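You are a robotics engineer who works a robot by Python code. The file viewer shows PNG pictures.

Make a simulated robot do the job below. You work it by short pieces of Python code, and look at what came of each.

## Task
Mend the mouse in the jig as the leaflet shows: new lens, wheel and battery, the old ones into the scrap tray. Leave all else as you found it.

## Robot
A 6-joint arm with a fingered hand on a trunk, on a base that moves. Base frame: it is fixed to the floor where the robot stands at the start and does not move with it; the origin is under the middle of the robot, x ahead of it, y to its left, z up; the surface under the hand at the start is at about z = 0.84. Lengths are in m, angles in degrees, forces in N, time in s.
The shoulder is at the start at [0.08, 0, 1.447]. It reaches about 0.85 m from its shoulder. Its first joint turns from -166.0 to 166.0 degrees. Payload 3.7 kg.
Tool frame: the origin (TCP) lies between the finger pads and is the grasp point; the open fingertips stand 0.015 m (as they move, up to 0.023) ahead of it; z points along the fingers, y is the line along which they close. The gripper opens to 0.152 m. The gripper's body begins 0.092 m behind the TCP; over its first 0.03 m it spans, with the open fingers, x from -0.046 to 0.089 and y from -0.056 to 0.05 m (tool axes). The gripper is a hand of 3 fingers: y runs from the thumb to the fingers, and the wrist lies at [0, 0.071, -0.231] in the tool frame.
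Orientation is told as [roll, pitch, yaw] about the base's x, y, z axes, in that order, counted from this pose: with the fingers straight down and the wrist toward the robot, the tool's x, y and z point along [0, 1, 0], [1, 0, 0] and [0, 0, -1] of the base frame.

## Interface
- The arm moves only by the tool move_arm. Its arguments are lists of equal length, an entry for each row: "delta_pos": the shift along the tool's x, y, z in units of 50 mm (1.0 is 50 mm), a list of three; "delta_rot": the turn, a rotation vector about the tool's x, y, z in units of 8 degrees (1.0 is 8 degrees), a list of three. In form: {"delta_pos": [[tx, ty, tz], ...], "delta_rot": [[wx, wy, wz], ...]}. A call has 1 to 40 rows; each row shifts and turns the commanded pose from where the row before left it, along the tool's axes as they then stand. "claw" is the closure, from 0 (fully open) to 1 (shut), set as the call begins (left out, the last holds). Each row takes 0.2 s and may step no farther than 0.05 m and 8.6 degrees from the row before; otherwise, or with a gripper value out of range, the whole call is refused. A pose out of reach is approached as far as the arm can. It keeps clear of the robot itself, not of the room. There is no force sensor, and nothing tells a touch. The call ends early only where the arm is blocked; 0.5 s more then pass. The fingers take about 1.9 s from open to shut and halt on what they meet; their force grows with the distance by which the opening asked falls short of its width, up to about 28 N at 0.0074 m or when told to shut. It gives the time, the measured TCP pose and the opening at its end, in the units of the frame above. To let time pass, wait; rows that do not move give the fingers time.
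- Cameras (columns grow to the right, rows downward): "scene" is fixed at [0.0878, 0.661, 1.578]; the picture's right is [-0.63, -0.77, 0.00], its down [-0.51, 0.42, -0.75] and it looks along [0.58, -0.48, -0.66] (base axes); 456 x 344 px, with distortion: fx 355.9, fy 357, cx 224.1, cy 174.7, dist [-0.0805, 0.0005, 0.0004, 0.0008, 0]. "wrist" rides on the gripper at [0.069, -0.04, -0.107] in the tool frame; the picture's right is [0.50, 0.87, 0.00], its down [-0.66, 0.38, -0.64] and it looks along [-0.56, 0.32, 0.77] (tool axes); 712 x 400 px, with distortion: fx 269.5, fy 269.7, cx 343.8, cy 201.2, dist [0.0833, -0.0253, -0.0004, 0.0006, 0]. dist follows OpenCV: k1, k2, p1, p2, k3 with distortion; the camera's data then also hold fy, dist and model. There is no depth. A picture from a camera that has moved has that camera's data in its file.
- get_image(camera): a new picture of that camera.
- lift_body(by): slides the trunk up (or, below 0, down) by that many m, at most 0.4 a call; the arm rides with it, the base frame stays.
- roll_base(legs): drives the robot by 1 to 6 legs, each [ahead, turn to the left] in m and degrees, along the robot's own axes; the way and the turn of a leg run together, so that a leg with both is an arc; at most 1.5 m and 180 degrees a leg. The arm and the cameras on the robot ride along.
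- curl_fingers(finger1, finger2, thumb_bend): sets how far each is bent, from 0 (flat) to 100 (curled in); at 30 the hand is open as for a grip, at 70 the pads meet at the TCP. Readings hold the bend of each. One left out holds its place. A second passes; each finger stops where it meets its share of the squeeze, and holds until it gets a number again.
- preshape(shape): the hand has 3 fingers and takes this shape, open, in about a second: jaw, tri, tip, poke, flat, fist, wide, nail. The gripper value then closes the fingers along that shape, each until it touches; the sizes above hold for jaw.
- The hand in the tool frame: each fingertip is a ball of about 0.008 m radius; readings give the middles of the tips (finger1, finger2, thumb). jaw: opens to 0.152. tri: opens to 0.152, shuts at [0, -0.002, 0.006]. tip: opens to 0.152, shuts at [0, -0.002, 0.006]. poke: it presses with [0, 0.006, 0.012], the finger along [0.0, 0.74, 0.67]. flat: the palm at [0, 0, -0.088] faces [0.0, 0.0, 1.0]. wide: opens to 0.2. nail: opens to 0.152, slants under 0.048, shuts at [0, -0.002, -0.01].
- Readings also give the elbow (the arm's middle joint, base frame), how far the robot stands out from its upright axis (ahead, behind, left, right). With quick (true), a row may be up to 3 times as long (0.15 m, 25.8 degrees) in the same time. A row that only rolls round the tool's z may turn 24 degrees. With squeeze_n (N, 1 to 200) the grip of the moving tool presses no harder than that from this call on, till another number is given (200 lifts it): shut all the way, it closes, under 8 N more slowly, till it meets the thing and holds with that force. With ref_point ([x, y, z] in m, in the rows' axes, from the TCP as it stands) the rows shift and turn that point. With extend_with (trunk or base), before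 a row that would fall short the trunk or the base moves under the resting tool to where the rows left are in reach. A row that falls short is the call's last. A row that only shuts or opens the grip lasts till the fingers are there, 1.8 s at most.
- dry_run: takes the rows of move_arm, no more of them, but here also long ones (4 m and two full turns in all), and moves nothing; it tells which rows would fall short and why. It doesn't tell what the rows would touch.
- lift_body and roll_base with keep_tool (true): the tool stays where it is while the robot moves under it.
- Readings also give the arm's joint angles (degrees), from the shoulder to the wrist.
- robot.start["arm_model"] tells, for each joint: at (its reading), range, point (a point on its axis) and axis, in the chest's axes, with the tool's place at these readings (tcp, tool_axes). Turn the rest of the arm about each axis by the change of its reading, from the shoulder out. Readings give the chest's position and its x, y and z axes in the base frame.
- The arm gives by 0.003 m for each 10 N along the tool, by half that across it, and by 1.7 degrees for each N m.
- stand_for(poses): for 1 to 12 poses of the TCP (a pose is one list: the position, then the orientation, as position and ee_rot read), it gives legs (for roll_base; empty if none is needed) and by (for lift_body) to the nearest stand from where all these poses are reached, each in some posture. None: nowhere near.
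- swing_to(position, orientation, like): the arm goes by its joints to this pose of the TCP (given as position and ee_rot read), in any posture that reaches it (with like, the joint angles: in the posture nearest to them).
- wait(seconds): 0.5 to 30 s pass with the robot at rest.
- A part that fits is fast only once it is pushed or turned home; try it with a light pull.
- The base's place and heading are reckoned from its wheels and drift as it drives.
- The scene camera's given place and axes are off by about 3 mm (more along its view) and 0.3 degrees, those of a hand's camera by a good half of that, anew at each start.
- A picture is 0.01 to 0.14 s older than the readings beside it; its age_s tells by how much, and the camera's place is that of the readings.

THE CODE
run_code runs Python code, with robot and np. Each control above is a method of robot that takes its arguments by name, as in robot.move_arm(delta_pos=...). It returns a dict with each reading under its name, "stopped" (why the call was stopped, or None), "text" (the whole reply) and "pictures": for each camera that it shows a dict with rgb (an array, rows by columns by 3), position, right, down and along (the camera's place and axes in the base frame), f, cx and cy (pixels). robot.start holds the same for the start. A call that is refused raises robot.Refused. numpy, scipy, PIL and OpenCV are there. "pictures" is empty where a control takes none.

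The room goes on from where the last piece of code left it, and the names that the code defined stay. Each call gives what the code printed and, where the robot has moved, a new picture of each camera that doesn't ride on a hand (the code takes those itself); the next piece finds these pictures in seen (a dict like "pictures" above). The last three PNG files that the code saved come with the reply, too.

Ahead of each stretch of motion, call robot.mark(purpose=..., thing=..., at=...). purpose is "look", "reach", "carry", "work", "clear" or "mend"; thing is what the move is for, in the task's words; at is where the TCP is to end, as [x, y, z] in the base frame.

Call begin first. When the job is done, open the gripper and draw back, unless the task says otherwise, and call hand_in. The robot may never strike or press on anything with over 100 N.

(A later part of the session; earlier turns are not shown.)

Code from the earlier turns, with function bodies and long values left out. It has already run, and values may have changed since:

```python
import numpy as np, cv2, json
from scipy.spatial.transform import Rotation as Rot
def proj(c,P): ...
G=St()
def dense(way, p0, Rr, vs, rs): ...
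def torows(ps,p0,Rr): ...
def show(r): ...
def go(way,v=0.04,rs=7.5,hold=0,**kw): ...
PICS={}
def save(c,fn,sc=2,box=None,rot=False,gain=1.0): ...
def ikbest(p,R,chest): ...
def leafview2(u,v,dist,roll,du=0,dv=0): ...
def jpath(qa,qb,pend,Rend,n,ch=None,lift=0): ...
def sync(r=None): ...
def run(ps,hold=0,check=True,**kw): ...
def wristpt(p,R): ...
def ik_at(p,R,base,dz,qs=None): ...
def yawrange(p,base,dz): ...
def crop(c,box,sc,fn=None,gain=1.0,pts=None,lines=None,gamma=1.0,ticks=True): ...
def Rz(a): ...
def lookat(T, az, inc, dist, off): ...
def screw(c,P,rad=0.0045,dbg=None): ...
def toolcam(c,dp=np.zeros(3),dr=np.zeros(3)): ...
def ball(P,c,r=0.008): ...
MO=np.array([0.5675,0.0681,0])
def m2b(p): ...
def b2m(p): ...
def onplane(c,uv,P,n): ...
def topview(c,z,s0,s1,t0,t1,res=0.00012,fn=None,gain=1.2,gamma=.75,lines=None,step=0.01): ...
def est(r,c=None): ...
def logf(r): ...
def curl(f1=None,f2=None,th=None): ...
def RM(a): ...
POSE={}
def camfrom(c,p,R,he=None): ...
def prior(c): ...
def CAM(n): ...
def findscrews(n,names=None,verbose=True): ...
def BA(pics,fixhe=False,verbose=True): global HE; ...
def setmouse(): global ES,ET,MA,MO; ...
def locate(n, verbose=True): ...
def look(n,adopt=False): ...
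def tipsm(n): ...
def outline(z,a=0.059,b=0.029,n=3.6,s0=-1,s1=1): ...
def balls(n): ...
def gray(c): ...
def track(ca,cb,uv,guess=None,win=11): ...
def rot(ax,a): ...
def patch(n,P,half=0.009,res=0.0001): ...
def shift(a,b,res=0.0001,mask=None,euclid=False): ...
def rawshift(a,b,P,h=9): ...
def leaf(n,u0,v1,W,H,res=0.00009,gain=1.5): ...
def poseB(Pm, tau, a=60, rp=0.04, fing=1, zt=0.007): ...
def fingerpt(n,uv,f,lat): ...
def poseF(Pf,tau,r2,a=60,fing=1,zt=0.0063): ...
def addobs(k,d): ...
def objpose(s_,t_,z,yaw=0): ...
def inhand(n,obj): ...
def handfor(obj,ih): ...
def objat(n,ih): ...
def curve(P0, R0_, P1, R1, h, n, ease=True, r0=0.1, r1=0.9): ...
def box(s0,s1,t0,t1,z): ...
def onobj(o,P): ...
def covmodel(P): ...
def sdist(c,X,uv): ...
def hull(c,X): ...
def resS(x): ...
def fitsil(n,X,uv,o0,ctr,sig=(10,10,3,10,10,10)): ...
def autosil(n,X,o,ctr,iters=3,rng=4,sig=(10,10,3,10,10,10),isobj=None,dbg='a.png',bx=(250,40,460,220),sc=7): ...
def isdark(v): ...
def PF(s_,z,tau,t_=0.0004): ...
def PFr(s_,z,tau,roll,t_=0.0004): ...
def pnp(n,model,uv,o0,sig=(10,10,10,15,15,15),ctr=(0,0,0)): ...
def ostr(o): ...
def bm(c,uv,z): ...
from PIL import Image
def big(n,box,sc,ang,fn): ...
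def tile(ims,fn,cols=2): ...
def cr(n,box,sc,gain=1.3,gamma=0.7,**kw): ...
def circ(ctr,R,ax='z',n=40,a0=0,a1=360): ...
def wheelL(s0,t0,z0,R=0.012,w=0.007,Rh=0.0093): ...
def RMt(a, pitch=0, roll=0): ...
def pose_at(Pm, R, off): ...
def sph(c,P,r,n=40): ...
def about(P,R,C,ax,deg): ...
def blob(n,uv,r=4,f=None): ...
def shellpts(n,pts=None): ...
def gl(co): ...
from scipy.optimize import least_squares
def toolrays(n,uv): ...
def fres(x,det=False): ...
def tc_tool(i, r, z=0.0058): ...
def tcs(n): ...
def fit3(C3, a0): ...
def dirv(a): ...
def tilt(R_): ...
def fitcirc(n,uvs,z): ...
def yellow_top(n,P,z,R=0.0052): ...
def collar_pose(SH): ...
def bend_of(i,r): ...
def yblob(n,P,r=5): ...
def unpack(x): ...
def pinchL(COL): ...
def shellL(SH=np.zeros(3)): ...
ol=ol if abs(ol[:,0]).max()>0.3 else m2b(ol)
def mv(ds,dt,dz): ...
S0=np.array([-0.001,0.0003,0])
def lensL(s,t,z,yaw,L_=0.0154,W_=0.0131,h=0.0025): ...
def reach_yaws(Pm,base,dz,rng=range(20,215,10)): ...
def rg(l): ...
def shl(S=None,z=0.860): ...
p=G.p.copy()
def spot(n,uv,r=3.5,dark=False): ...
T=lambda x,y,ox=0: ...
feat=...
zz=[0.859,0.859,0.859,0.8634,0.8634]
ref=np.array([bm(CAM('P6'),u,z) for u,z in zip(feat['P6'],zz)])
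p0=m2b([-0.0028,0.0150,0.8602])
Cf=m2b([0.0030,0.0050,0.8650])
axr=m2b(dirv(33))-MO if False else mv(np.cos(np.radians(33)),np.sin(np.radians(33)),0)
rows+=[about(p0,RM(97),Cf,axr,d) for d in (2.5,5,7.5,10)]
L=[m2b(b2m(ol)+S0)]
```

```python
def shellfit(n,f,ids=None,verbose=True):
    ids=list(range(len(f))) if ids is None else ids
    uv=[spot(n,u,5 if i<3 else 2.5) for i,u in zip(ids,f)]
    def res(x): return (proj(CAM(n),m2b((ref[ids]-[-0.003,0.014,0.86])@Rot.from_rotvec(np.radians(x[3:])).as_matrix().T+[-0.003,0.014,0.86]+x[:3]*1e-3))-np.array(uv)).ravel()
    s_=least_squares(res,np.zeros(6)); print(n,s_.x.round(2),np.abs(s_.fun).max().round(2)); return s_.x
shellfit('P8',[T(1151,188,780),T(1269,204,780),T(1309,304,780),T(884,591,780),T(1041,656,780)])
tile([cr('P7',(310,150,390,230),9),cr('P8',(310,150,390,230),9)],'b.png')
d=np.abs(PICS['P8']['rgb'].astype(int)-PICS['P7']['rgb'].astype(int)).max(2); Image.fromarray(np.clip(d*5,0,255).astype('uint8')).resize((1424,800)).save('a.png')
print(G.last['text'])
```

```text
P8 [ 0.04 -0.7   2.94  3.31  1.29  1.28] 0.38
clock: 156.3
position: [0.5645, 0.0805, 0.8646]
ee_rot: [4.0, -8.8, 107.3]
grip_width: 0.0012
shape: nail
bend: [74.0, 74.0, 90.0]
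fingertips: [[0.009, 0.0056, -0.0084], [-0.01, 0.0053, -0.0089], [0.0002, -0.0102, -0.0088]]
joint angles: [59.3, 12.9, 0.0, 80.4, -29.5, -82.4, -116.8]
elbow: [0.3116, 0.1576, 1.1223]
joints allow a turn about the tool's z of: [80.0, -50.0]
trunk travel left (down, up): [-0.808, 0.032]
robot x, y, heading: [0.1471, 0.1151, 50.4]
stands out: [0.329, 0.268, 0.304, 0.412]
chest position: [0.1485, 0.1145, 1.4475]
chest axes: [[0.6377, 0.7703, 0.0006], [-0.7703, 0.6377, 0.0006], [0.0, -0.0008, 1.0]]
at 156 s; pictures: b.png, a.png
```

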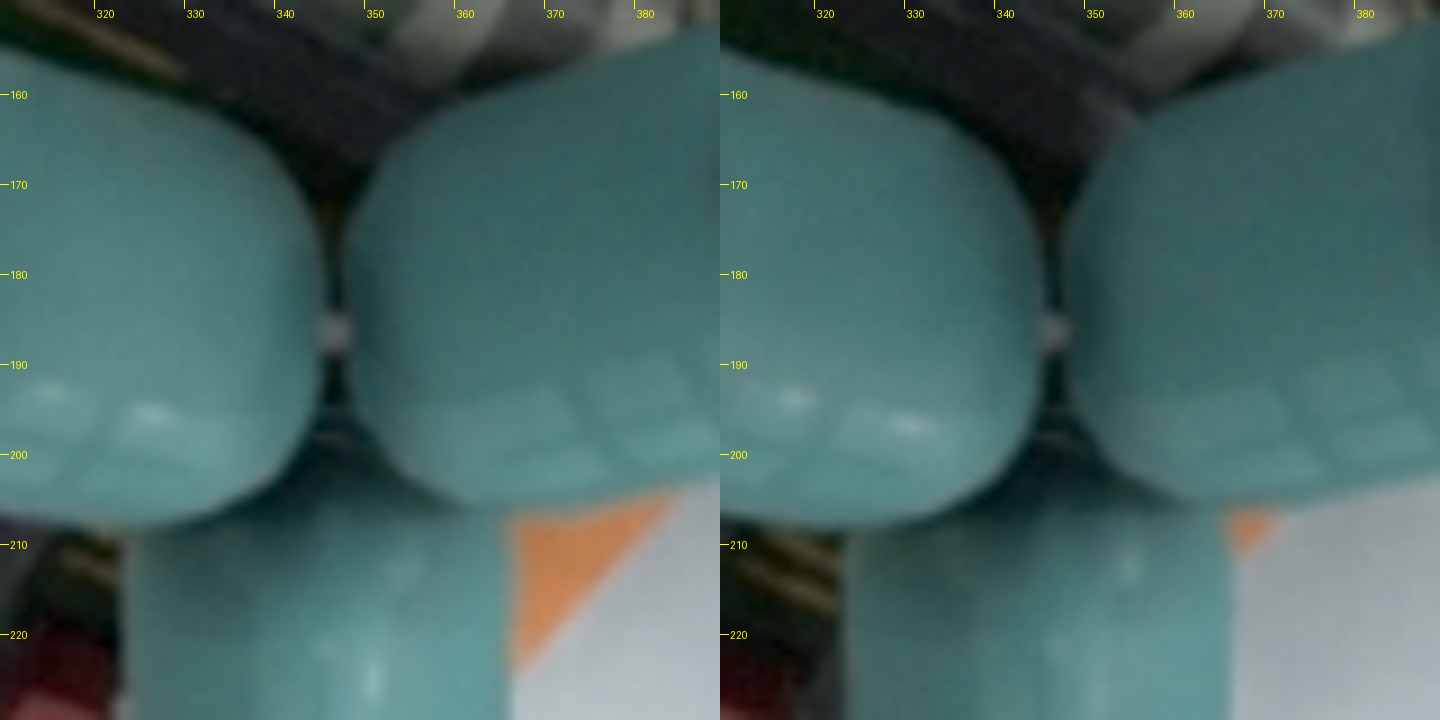

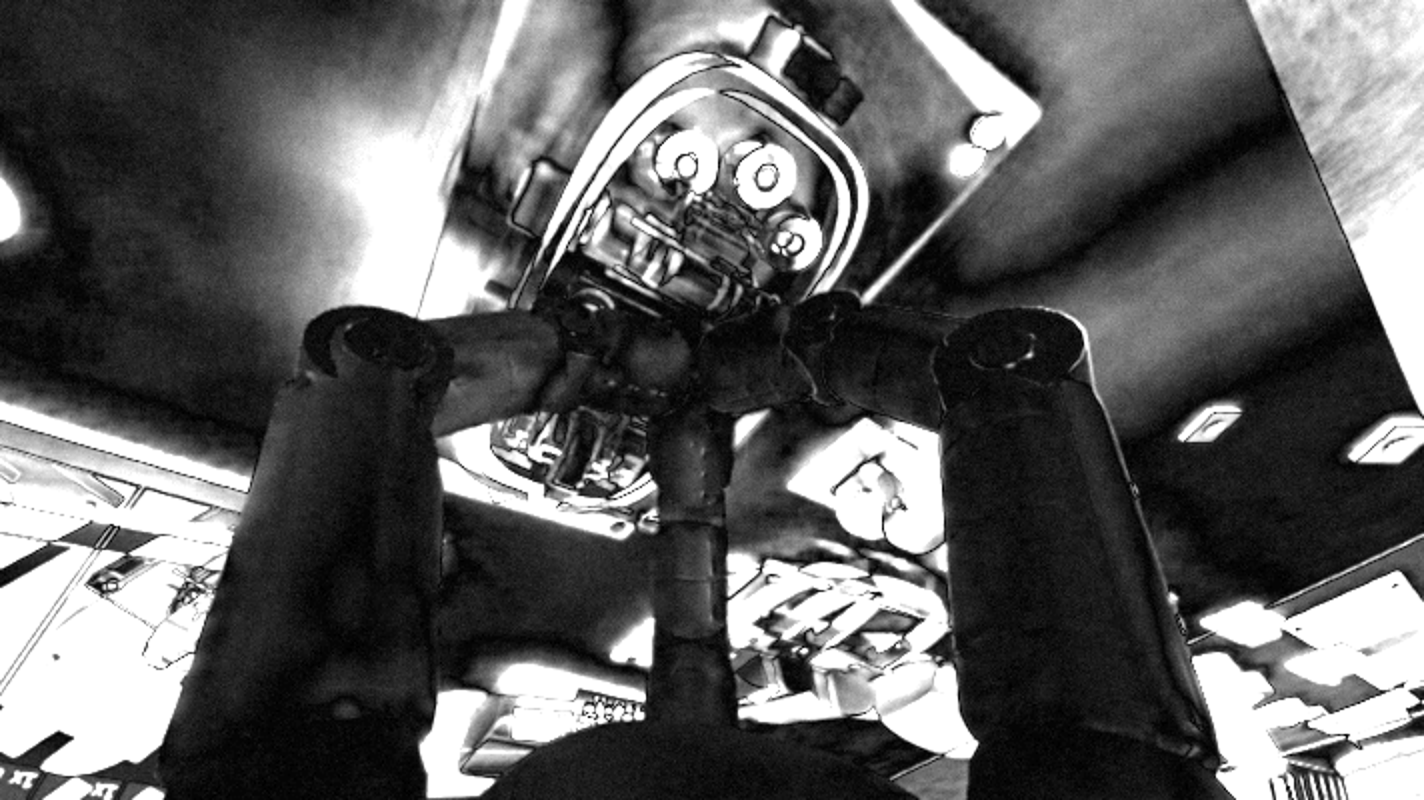

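```python
p1,R1=G.p.copy(),G.R.copy()
rows=[(p1+mv(-0.0003,0.0005,-0.0006)*k/3,rot(axr,2*k)@R1) for k in (1,2,3)]
robot.mark(purpose='work',thing='left collar',at=list(rows[-1][0]))
run(rows,hold=1)
c=look('P9'); print(tipsm('P9'))
tile([cr('P8',(220,20,480,300),3,lines=L),cr('P9',(220,20,480,300),3,lines=L)],'b.png')
tile([cr('P8',(310,150,390,230),9),cr('P9',(310,150,390,230),9)],'a.png')
```

```text
t 157.3 pos [0.5642, 0.079, 0.8652] rot [6.8, -13.7, 106.8] w 0.0012 q [61.3, 16.6, 0.0, 75.4, -25.9, -84.6, -120.1] chest 1.4474 stopped None
  err mm [ 1.7 -3.6  3.5] deg [-0.52 -0.52  0.22] tips [[0.009, 0.0056, -0.0084], [-0.01, 0.0053, -0.0089], [0.0002, -0.009, -0.0093]] bend [74.0, 74.0, 90.0]
P9 {'jFL': array([-1.1, -0.6]), 'jRL': array([-2.7, -0.4])}
 located P9 corr [-0.5  0.4  0.8  0.1  0.6 -0.4] cost 3.4 mouse frame [-0.0029  0.0131  0.8653] rot [  6.8  -13.82  96.37] off G [ 1.1 -2.8  3.6]
[[-0.0111  0.0154  0.8758]
 [ 0.0077  0.0177  0.874 ]
 [-0.0008  0.0024  0.8722]]
at 158 s; pictures: scene, b.png, a.png
```

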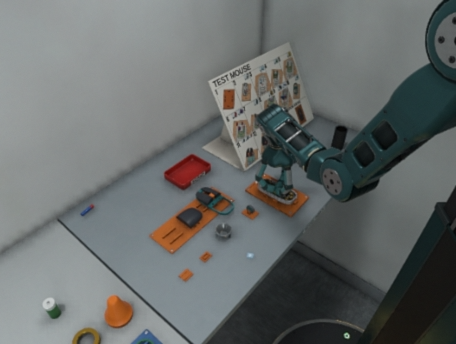

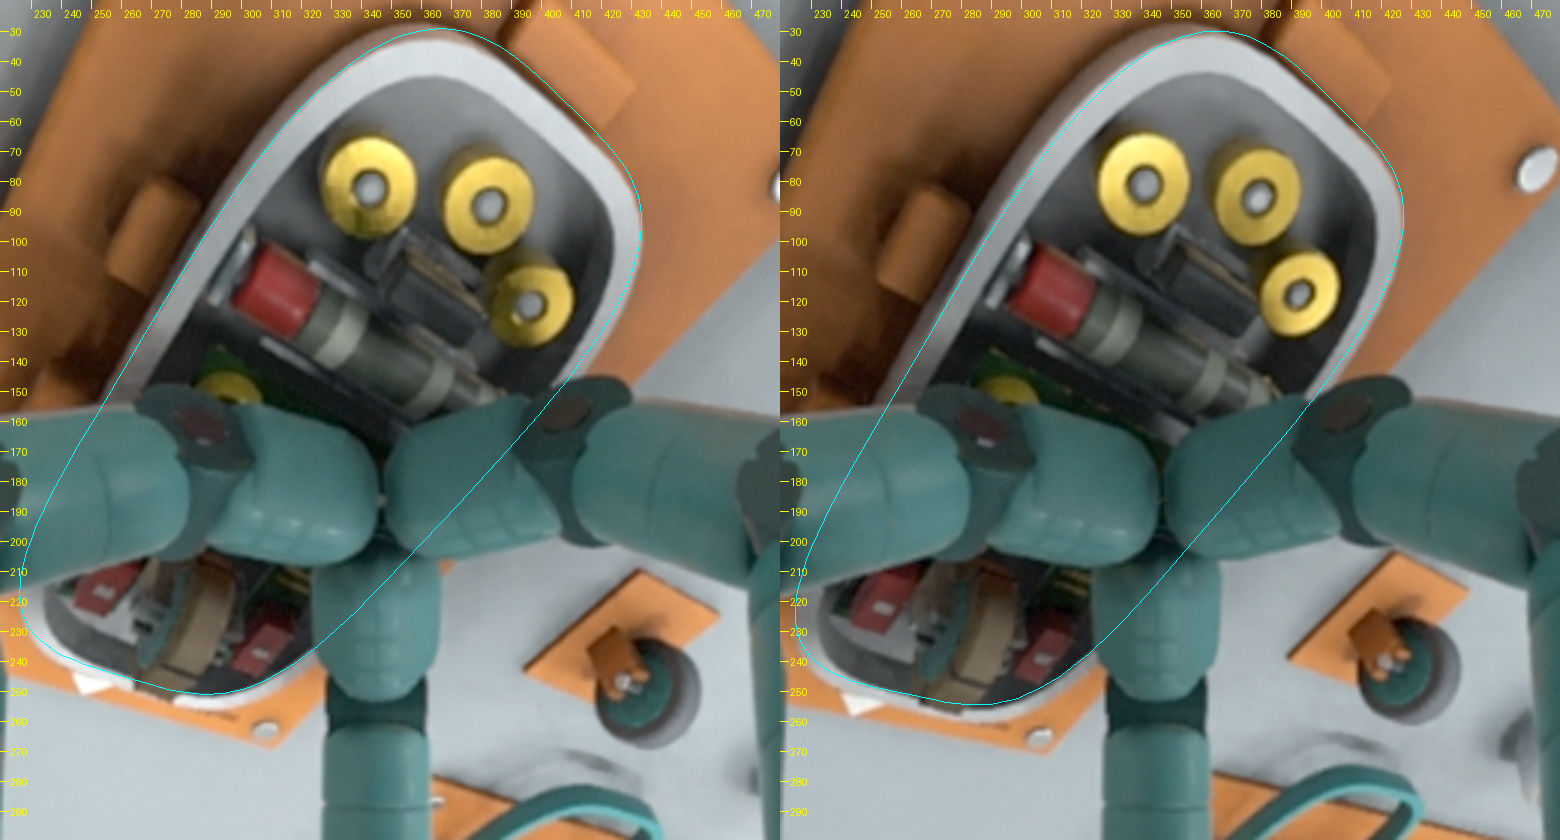

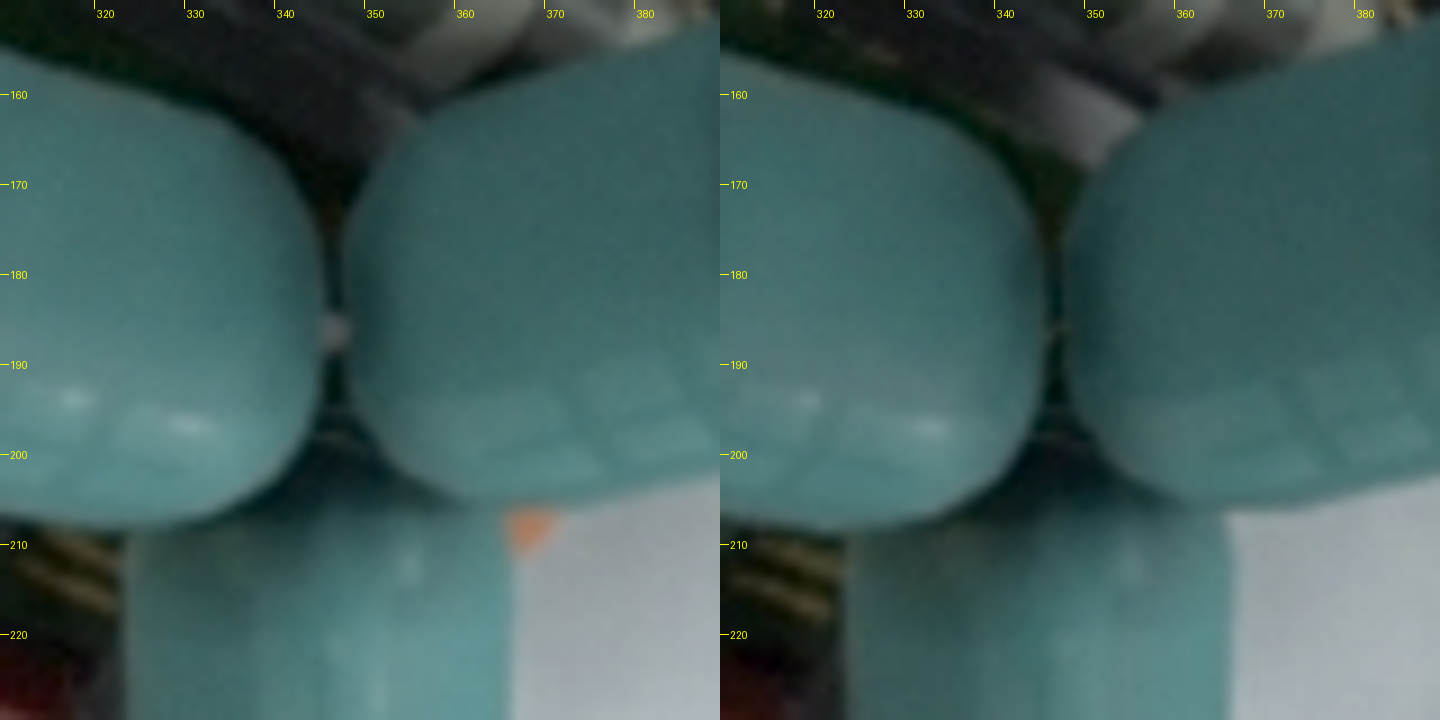

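```python
shellfit('P9',[T(1144,185,780),T(1259,198,780),T(1299,294,780),T(883,607,780),T(1042,661,780)])
p1,R1=G.p.copy(),G.R.copy()
p2=m2b([-0.0030,0.0143,0.8650])
robot.mark(purpose='work',thing='left collar',at=list(p2))
rows=dense([(p2,RM(92))],p1,R1,0.001,4.0)
print(len(rows)); run(rows,hold=1)
c=look('P10'); print(tipsm('P10'))
tile([cr('P9',(220,20,480,300),3,lines=L),cr('P10',(220,20,480,300),3,lines=L)],'b.png')
tile([cr('P9',(310,150,390,230),9),cr('P10',(310,150,390,230),9)],'a.png')
```

```text
P9 [-0.12 -0.91  2.83  4.46  0.28  1.25] 0.49
5
t 159.0 pos [0.5642, 0.0814, 0.8676] rot [-0.2, -0.3, 102.6] w 0.0011 q [55.0, 8.6, 0.0, 85.2, -38.0, -81.9, -105.7] chest 1.4471 stopped None
  err mm [0.9 0.5 2.6] deg [ 0.34 -0.13  0.21] tips [[0.009, 0.0056, -0.0084], [-0.01, 0.0053, -0.0089], [0.0002, -0.009, -0.0093]] bend [74.0, 74.0, 89.0]
P10 {'jFL': array([-0.3,  0.7]), 'jRL': array([-0.2,  0.9])}
 located P10 corr [-0.3 -0.  -0.4 -0.1  0.2  0.2] cost 0.8 mouse frame [-0.003   0.0142  0.8665] rot [-0.23 -0.29 92.24] off G [ 0.  -0.1  1.5]
[[-0.0123  0.0194  0.8749]
 [ 0.0067  0.0199  0.8755]
 [-0.0029  0.0052  0.8758]]
at 159 s; pictures: scene, b.png, a.png
```

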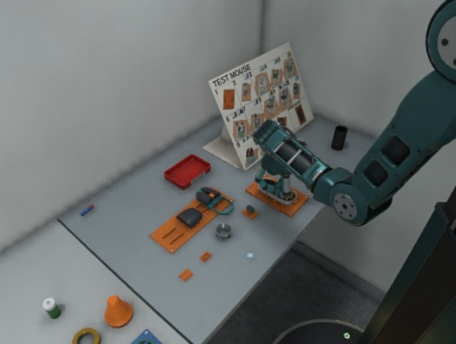

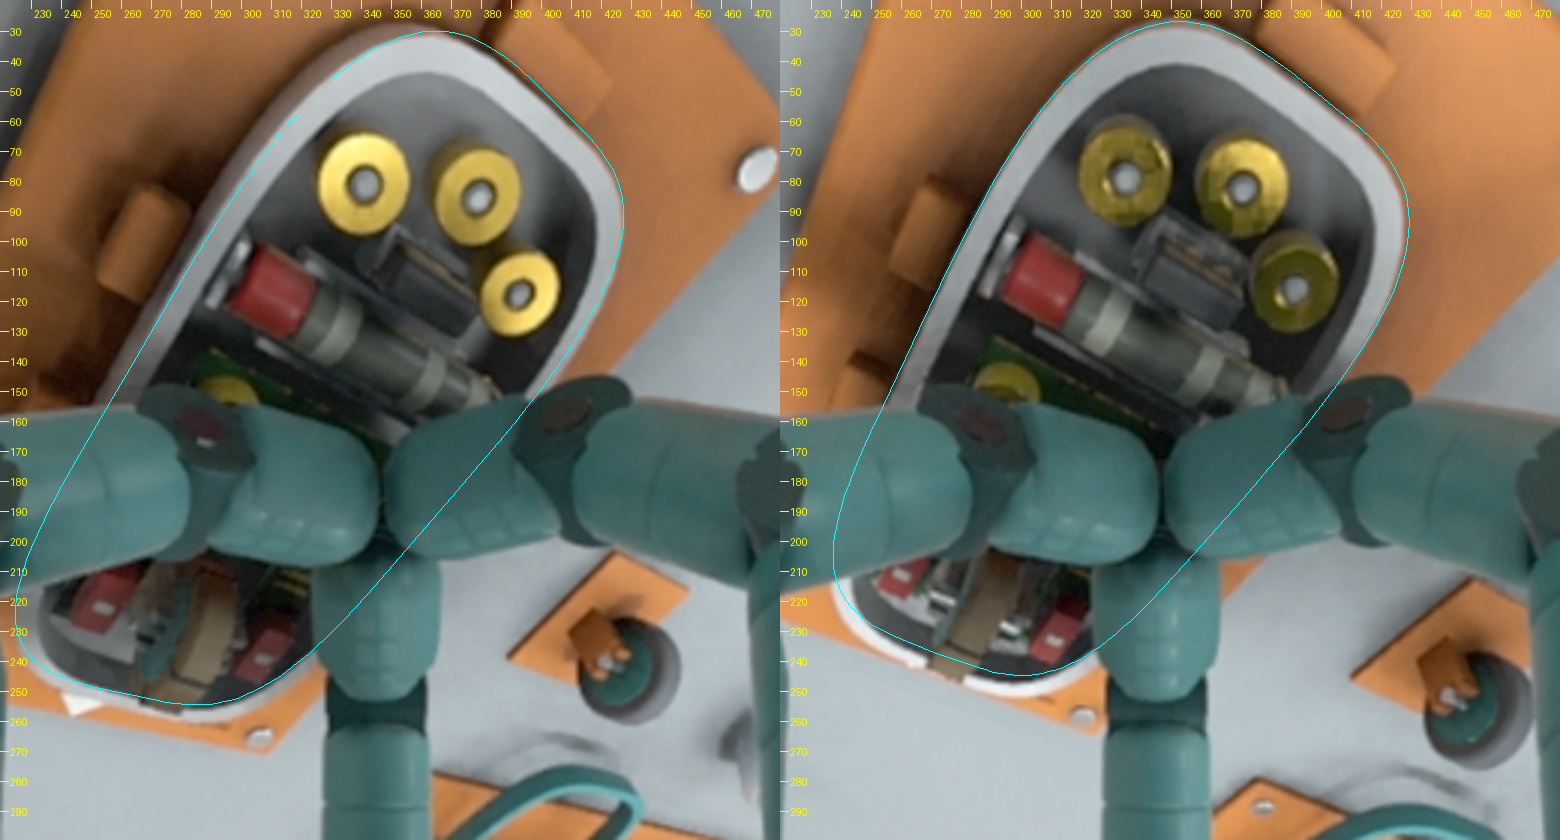

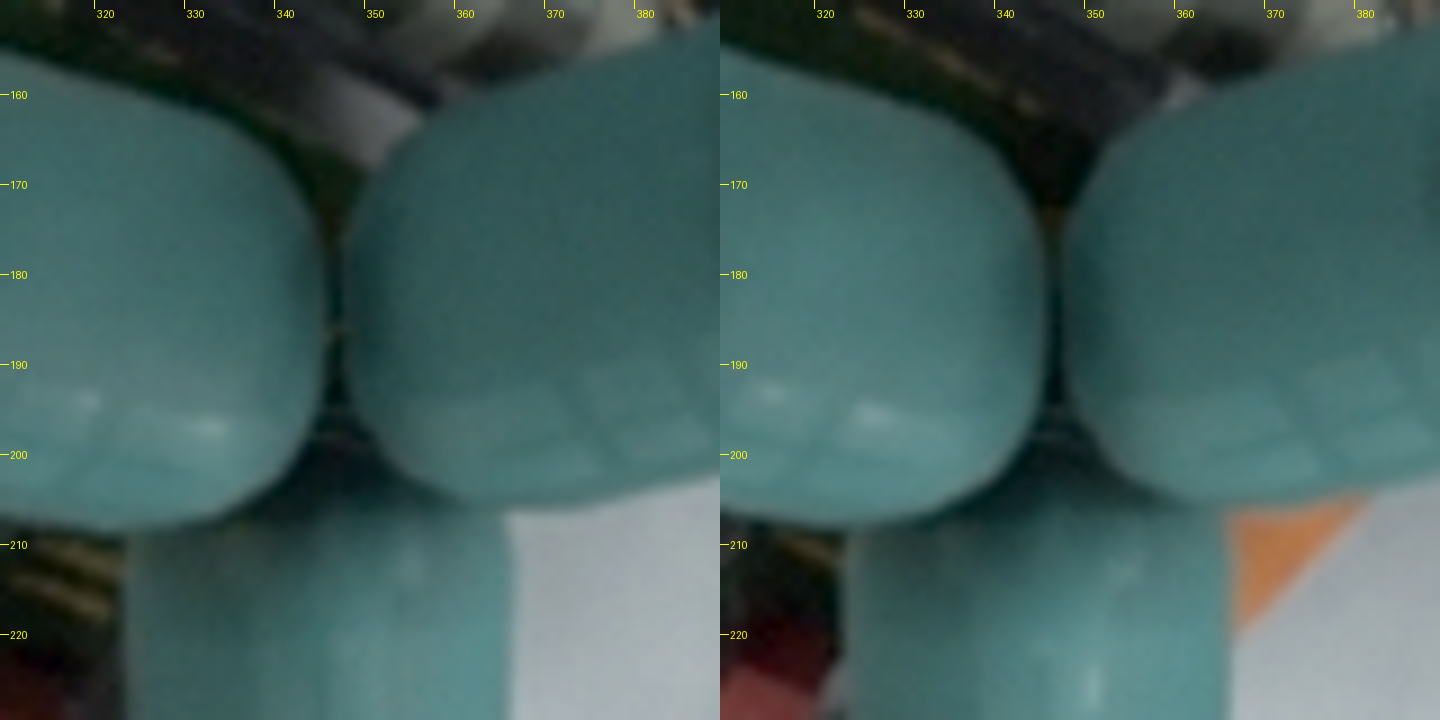

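```python
x=shellfit('P10',[T(1126,177,780),T(1242,189,780),T(1295,290,780),T(903,577,780),T(1054,640,780)])
for n in ['P3','P4','P7','P8','P9','P10']:
    print(n, 'post top px', proj(CAM(n),[POSE[n][0]+POSE[n][1]@np.array([0,0,z]) for z in (-0.003,-0.0015,0,0.002,0.005)]).round(1).tolist())
tile([cr(n,(330,160,365,210),14,gain=3.0,gamma=0.6) for n in ['P3','P4','P7','P8','P9','P10']],'a.png',3)
```

```text
P10 [-0.28 -0.26  2.1   1.46 -1.69  0.6 ] 0.22
P3 post top px [[345.2, 189.0], [345.2, 187.1], [345.2, 185.2], [345.2, 182.8], [345.2, 179.3]]
P4 post top px [[345.2, 189.0], [345.2, 187.1], [345.2, 185.2], [345.2, 182.8], [345.2, 179.3]]
P7 post top px [[345.2, 189.0], [345.2, 187.1], [345.2, 185.2], [345.2, 182.8], [345.2, 179.3]]
P8 post top px [[345.2, 189.0], [345.2, 187.1], [345.2, 185.2], [345.2, 182.8], [345.2, 179.3]]
P9 post top px [[345.2, 189.0], [345.2, 187.1], [345.2, 185.2], [345.2, 182.8], [345.2, 179.3]]
P10 post top px [[345.2, 189.0], [345.2, 187.1], [345.2, 185.2], [345.2, 182.8], [345.2, 179.3]]
at 159 s; pictures: a.png
```

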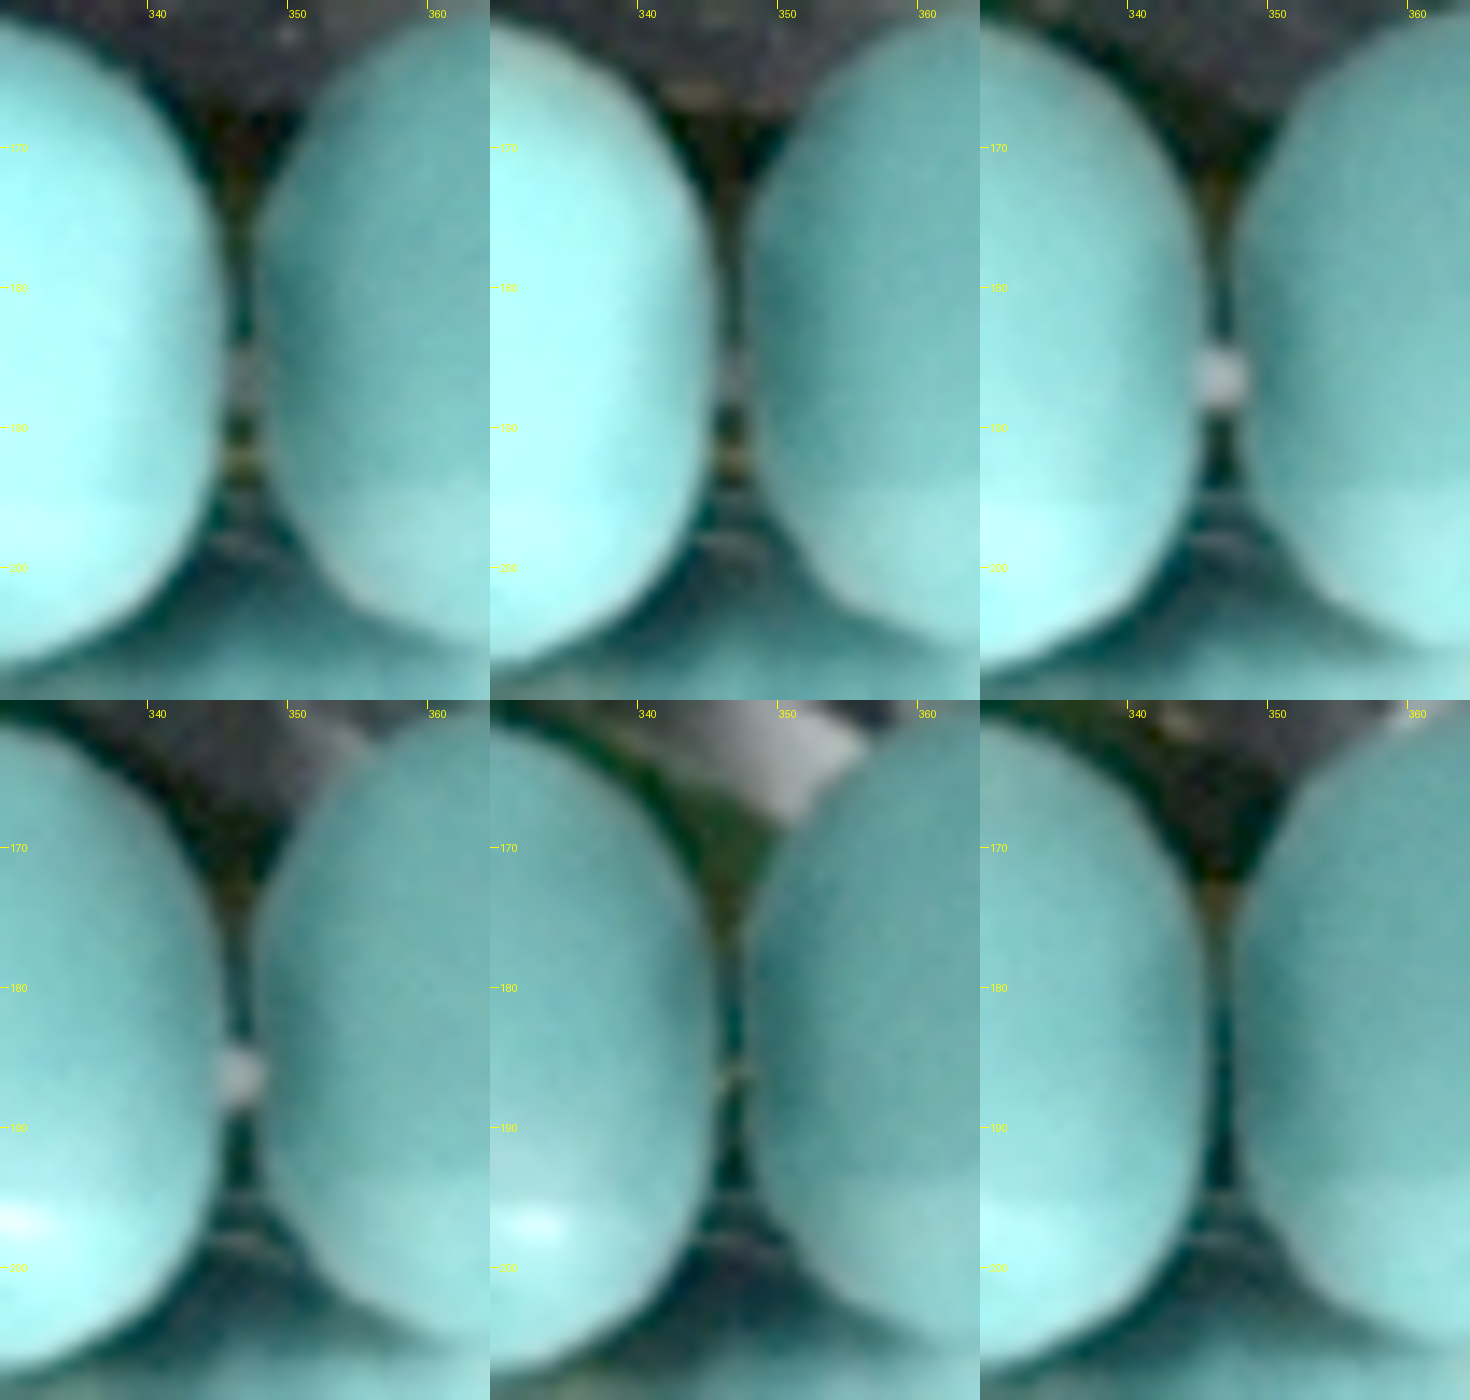

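```python
p1=G.p.copy()
robot.mark(purpose='work',thing='left collar',at=list(p1+mv(0,0,0.003)))
rows=[(p1+mv(0,0,0.0025*k/4),RM(92-5*k)) for k in range(1,5)]
run(rows,hold=1)
c=look('P11'); print(tipsm('P11'))
def autoshell(n,x0=np.zeros(6),ids=(0,1,2,3,4)):
    ids=list(ids)
    uv=proj(CAM(n),m2b((ref[ids]-[-0.003,0.014,0.86])@Rot.from_rotvec(np.radians(x0[3:])).as_matrix().T+[-0.003,0.014,0.86]+x0[:3]*1e-3))
    return shellfit(n,list(uv),ids)
tile([cr('P10',(220,20,480,300),3,lines=L),cr('P11',(220,20,480,300),3,lines=L)],'b.png')
tile([cr(n,(330,160,365,210),14,gain=3.0,gamma=0.6) for n in ['P10','P11']],'a.png',2)
```

```text
t 160.2 pos [0.5645, 0.0803, 0.869] rot [-0.2, 0.0, 82.9] w 0.001 q [54.3, 12.9, 0.0, 79.8, -40.1, -94.0, -89.1] chest 1.4471 stopped None
  err mm [ 1.2 -0.6  1.5] deg [-0.03 -0.2   0.51] tips [[0.009, 0.0056, -0.0084], [-0.01, 0.0053, -0.0089], [0.0002, -0.009, -0.0093]] bend [74.0, 74.0, 62.0]
P11 {'jFR': array([-1.4,  1. ]), 'jRL': array([-2.4,  1.2])}
 located P11 corr [-0.6  0.7 -0.4  0.3  0.6 -0.1] cost 3.0 mouse frame [-0.0026  0.0142  0.8686] rot [-0.17 -0.   72.47] off G [ 0.5 -0.   1.1]
[[-0.0095  0.0222  0.877 ]
 [ 0.0085  0.0162  0.8776]
 [-0.0055  0.0057  0.8779]]
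at 160 s; pictures: scene, b.png, a.png
```

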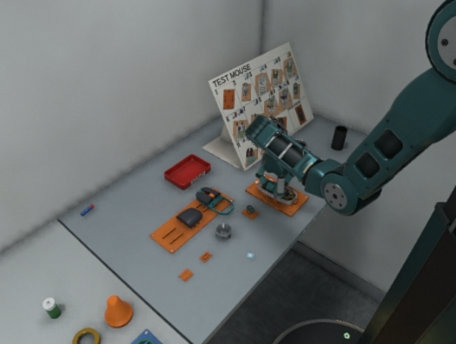

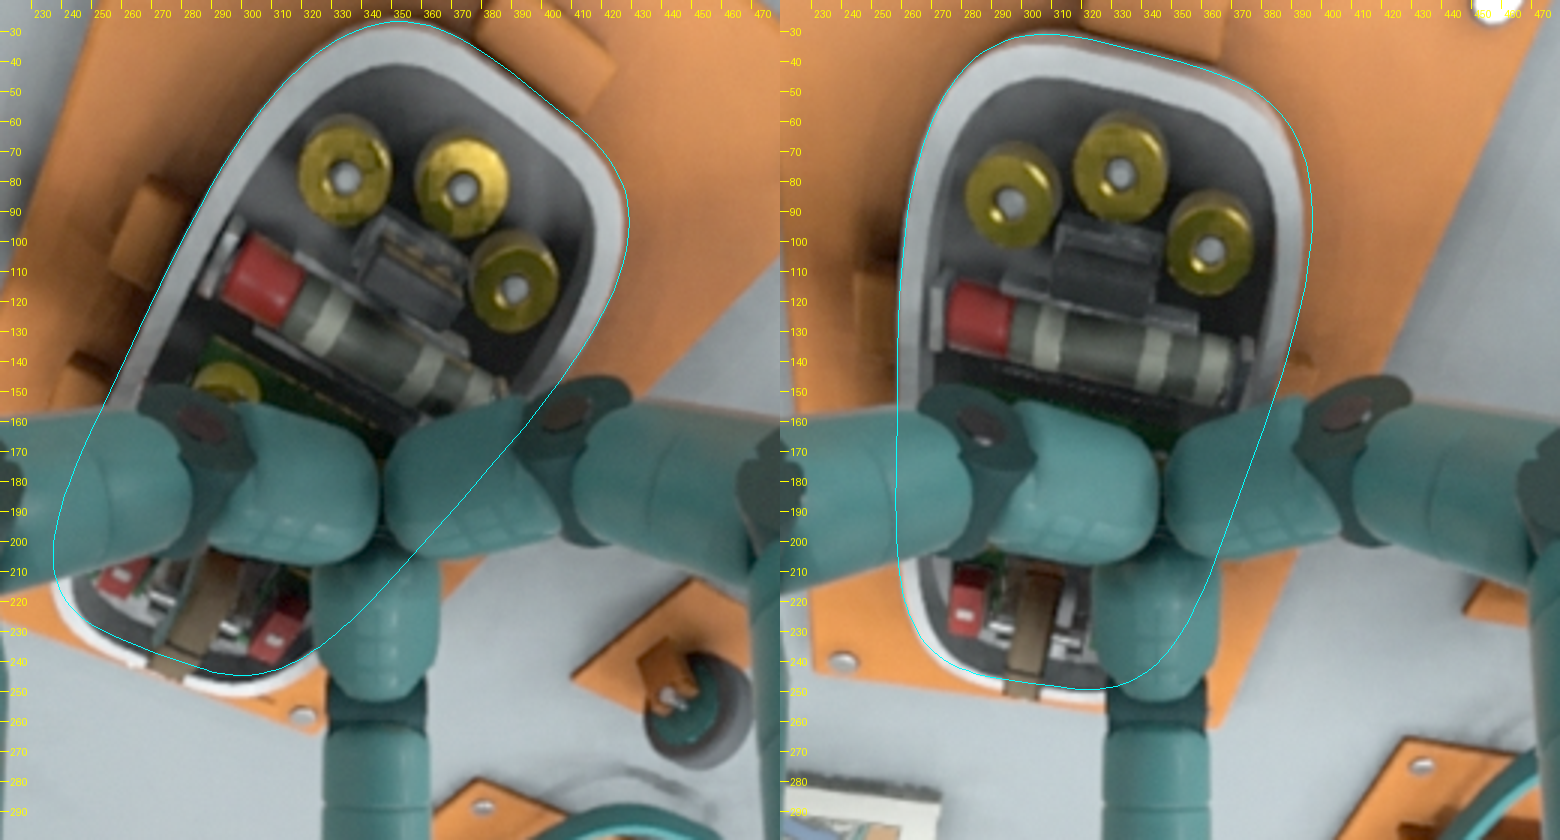

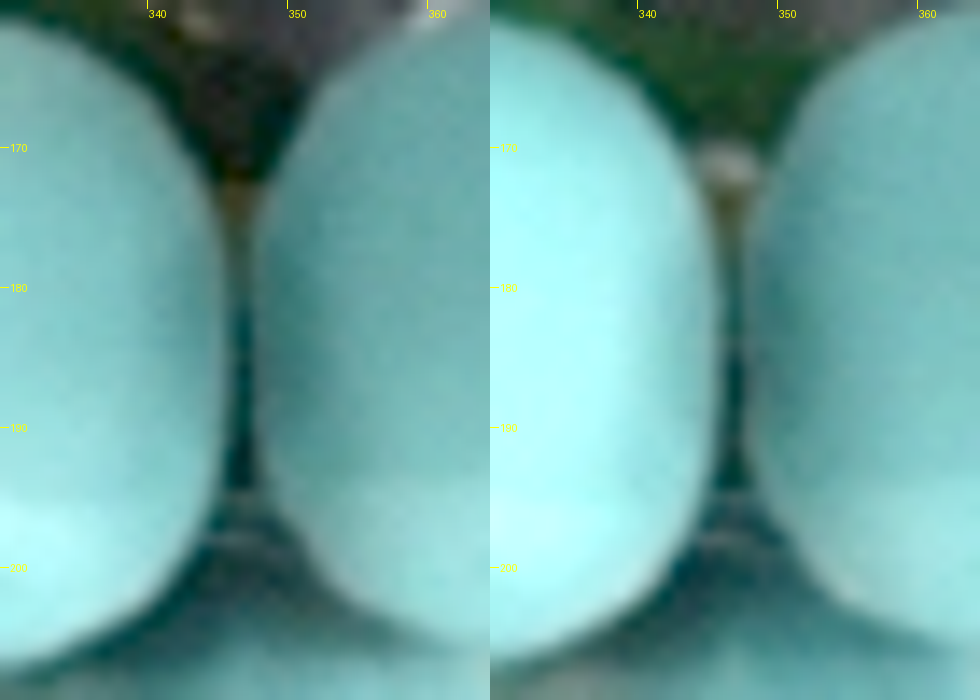

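```python
CL=np.array([-0.060,0.085])
pe=m2b([CL[0],CL[1],0.8495])
robot.mark(purpose='carry',thing='left collar',at=list(m2b([CL[0],CL[1],0.8445])))
rows=[(G.p+mv(0,0,0.004),G.R)]+curve(G.p+mv(0,0,0.004),G.R,pe,RM(72),(0.022,0.04),9)
run(rows,hold=1)
c=look('P12'); save(c,'a.png')
tile([cr('P12',(300,140,400,230),8,gain=1.5,gamma=0.6)],'b.png',1)
```

```text
t 162.8 pos [0.4931, 0.1393, 0.851] rot [0.1, -0.1, 82.5] w 0.0008 q [44.3, 1.2, 0.0, 90.8, -39.3, -100.4, -80.8] chest 1.4471 stopped None
  err mm [-1.4 -0.9  1.5] deg [0.11 0.09 0.11] tips [[0.009, 0.0056, -0.0084], [-0.01, 0.0053, -0.0089], [0.0002, -0.009, -0.0093]] bend [74.0, 74.0, 62.0]
P12 {'jRL': array([ 0.4, -2.1]), 'jRR': array([ 0.3, -1.8])}
 located P12 corr [ 0.7  0.1  0.4  0.2  0.1 -0.5] cost 2.6 mouse frame [-0.0609  0.0843  0.8506] rot [ 0.06 -0.13 72.08] off G [-0.8 -0.9  1.1]
at 163 s; pictures: scene, a.png, b.png
```

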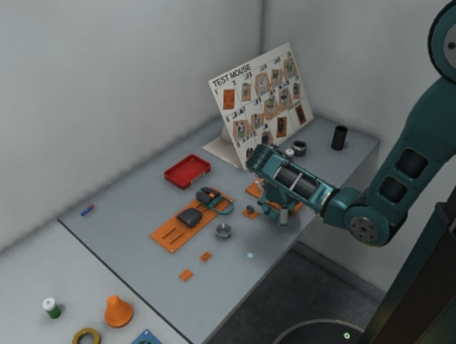

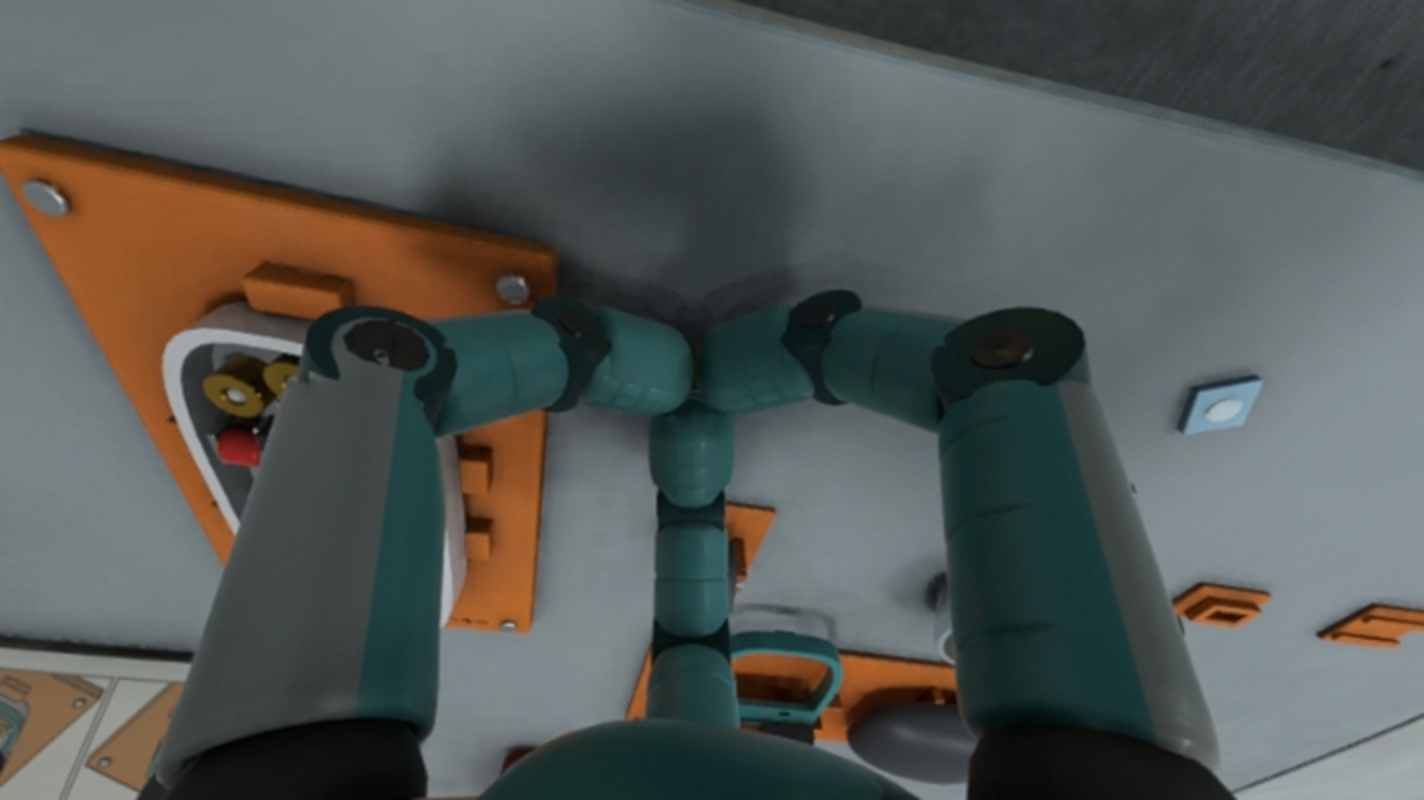

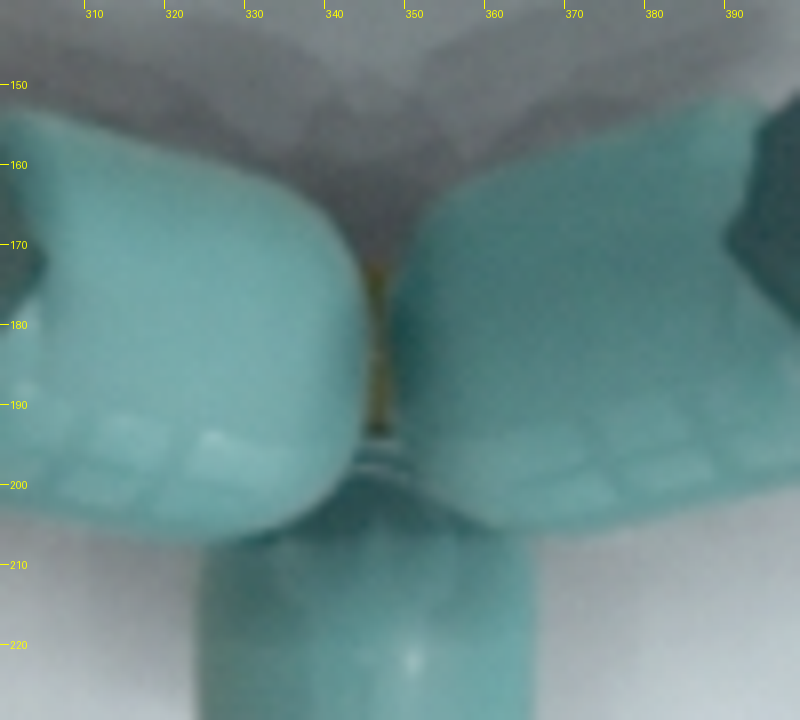

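```python
go([(G.p+mv(0,0,-0.0055),G.R,0.002)],hold=1)
robot.mark(purpose='clear',thing='left collar',at=list(G.p+mv(0,0,0.02)))
run([(G.p,G.R)]*2,claw=0.84,squeeze_n=5)
c=look('P13')
x=yellow_top('P13',b2m(POSE['P13'][0])[:2],0.8486); print(x)
crop(c,(280,120,420,250),7,'b.png',gain=1.2,gamma=0.75,lines=[circ((x[0],x[1],0.8486),0.005),circ((x[0],x[1],0.841),0.005)])
```

```text
t 163.7 pos [0.4946, 0.1399, 0.8456] rot [0.1, -0.1, 82.5] w 0.0008 q [44.4, 1.4, 0.0, 89.5, -39.2, -99.4, -80.2] chest 1.4471 stopped None
  err mm [ 0.1 -0.3  1.6] deg [0.11 0.09 0.11] tips [[0.009, 0.0056, -0.0084], [-0.01, 0.0053, -0.0089], [0.0002, -0.009, -0.0093]] bend [74.0, 74.0, 62.0]
t 165.1 pos [0.4947, 0.1398, 0.8456] rot [0.1, -0.1, 82.5] w 0.0243 q [44.4, 1.4, 0.0, 89.5, -39.2, -99.4, -80.2] chest 1.4471 stopped None
  err mm [ 0.2 -0.4  1.6] deg [0.11 0.09 0.11] tips [[0.0183, 0.0102, -0.0104], [-0.0173, 0.0095, -0.0097], [-0.0001, -0.0208, -0.0098]] bend [70.0, 70.0, 55.0]
P13 {}
 located P13 corr [0. 0. 0. 0. 0. 0.] cost 0.0 mouse frame [-0.0606  0.0843  0.846 ] rot [ 0.04 -0.16 72.15] off G [-0.5 -0.8  2. ]
[-0.0614  0.0844  0.0048]
at 165 s; pictures: scene, b.png
```

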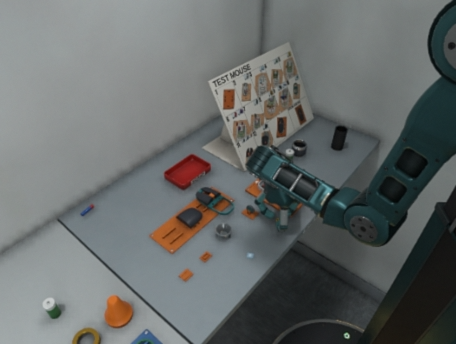

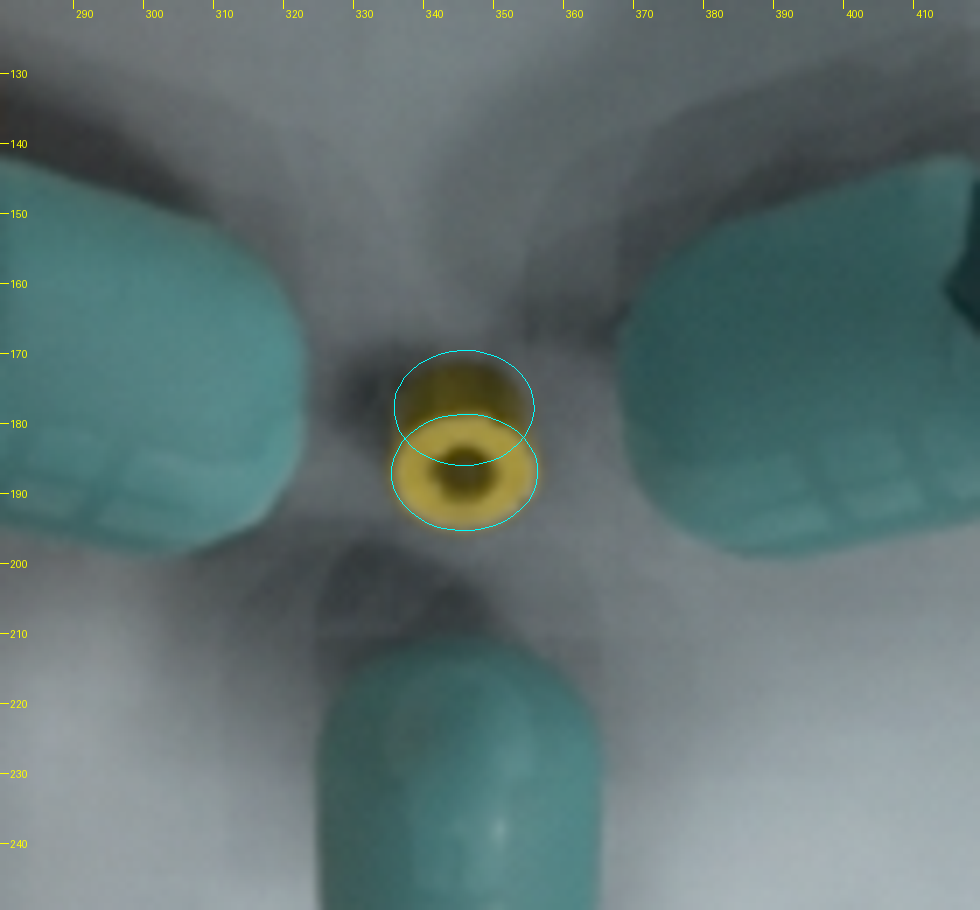

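```python
COLL={'L':np.array([-0.0612,0.0844])}
def drows(rows):
    dp,dr=torows(rows,G.p,G.R);r=robot.dry_run(delta_pos=dp,delta_rot=dr);return len(dp),r['text'][:400]
pc=m2b([-0.003,-0.0139,0.861])
axr2=mv(np.cos(np.radians(147)),np.sin(np.radians(147)),0)
for a0,a1 in [(32,25),(34,30),(40,35),(140,140),(145,145)]:
    rows=dense([(G.p+mv(0,0,0.04),G.R),(pc+mv(0,0,0.02),RM(a0)),(pc,RM(a0)),(pc,rot(axr2,17)@RM(a1))],G.p,G.R,0.04,7.5)
    print(a0,a1,drows(rows))
print(np.round(b2m(MO+rot(axr2,17)@[0,0,1]),2))
```

```text
32 25 (11, 'every row is in reach\nfingertips at the last pose, as now bent (base frame): [[0.568, 0.076, 0.867], [0.589, 0.048, 0.873], [0.553, 0.045, 0.877]]')
34 30 (11, 'every row is in reach\nfingertips at the last pose, as now bent (base frame): [[0.566, 0.076, 0.867], [0.59, 0.049, 0.872], [0.555, 0.044, 0.878]]')
40 35 (10, 'every row is in reach\nfingertips at the last pose, as now bent (base frame): [[0.564, 0.075, 0.868], [0.59, 0.051, 0.872], [0.556, 0.042, 0.878]]')
140 140 (15, 'every row is in reach\nfingertips at the last pose, as now bent (base frame): [[0.553, 0.046, 0.877], [0.57, 0.076, 0.867], [0.589, 0.046, 0.873]]')
145 145 (15, 'every row is in reach\nfingertips at the last pose, as now bent (base frame): [[0.554, 0.045, 0.877], [0.568, 0.076, 0.867], [0.589, 0.048, 0.872]]')
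[0.16 0.25 0.96]
at 165 s; pictures: scene
```

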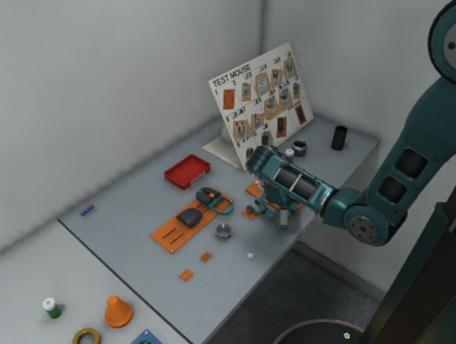

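```python
ph=m2b([-0.0027,-0.0139,0.8735])
robot.mark(purpose='reach',thing='right collar',at=list(pc))
rows=[(G.p+mv(0,0,0.008),G.R)]+curve(G.p+mv(0,0,0.008),G.R,ph,RM(32),(0.05,0.03),10)
run(rows,hold=1)
c=look('Q0'); save(c,'a.png'); print(tipsm('Q0'))
x=yellow_top('Q0',(-0.0027,-0.0139),0.8643); print(x)
crop(c,(250,100,480,300),4,'b.png',gain=1.2,gamma=0.75,lines=[circ((x[0],x[1],0.8643),0.005),m2b(b2m(ol)+S0)])
```

```text
t 167.7 pos [0.57, 0.0538, 0.8757] rot [0.1, -0.1, 42.4] w 0.0243 q [60.6, 23.5, 0.0, 64.9, -33.1, -111.6, -58.7] chest 1.4461 stopped None
  err mm [1.3 0.6 2.2] deg [ 0.14 -0.01  0.01] tips [[0.0183, 0.0102, -0.0104], [-0.0173, 0.0095, -0.0097], [-0.0001, -0.0208, -0.0098]] bend [70.0, 70.0, 55.0]
Q0 {'jRR': array([0.1, 0.7])}
 located Q0 corr [-0.2  0.1 -0.1  0.   0.  -0.1] cost 0.2 mouse frame [-0.0017 -0.014   0.8751] rot [ 0.05 -0.11 31.98] off G [1.  0.1 1.6]
[[-0.0027  0.0069  0.8855]
 [ 0.0155 -0.0237  0.8848]
 [-0.0193 -0.0251  0.8848]]
[-0.0024 -0.0147  0.0049]
at 168 s; pictures: scene, a.png, b.png
```

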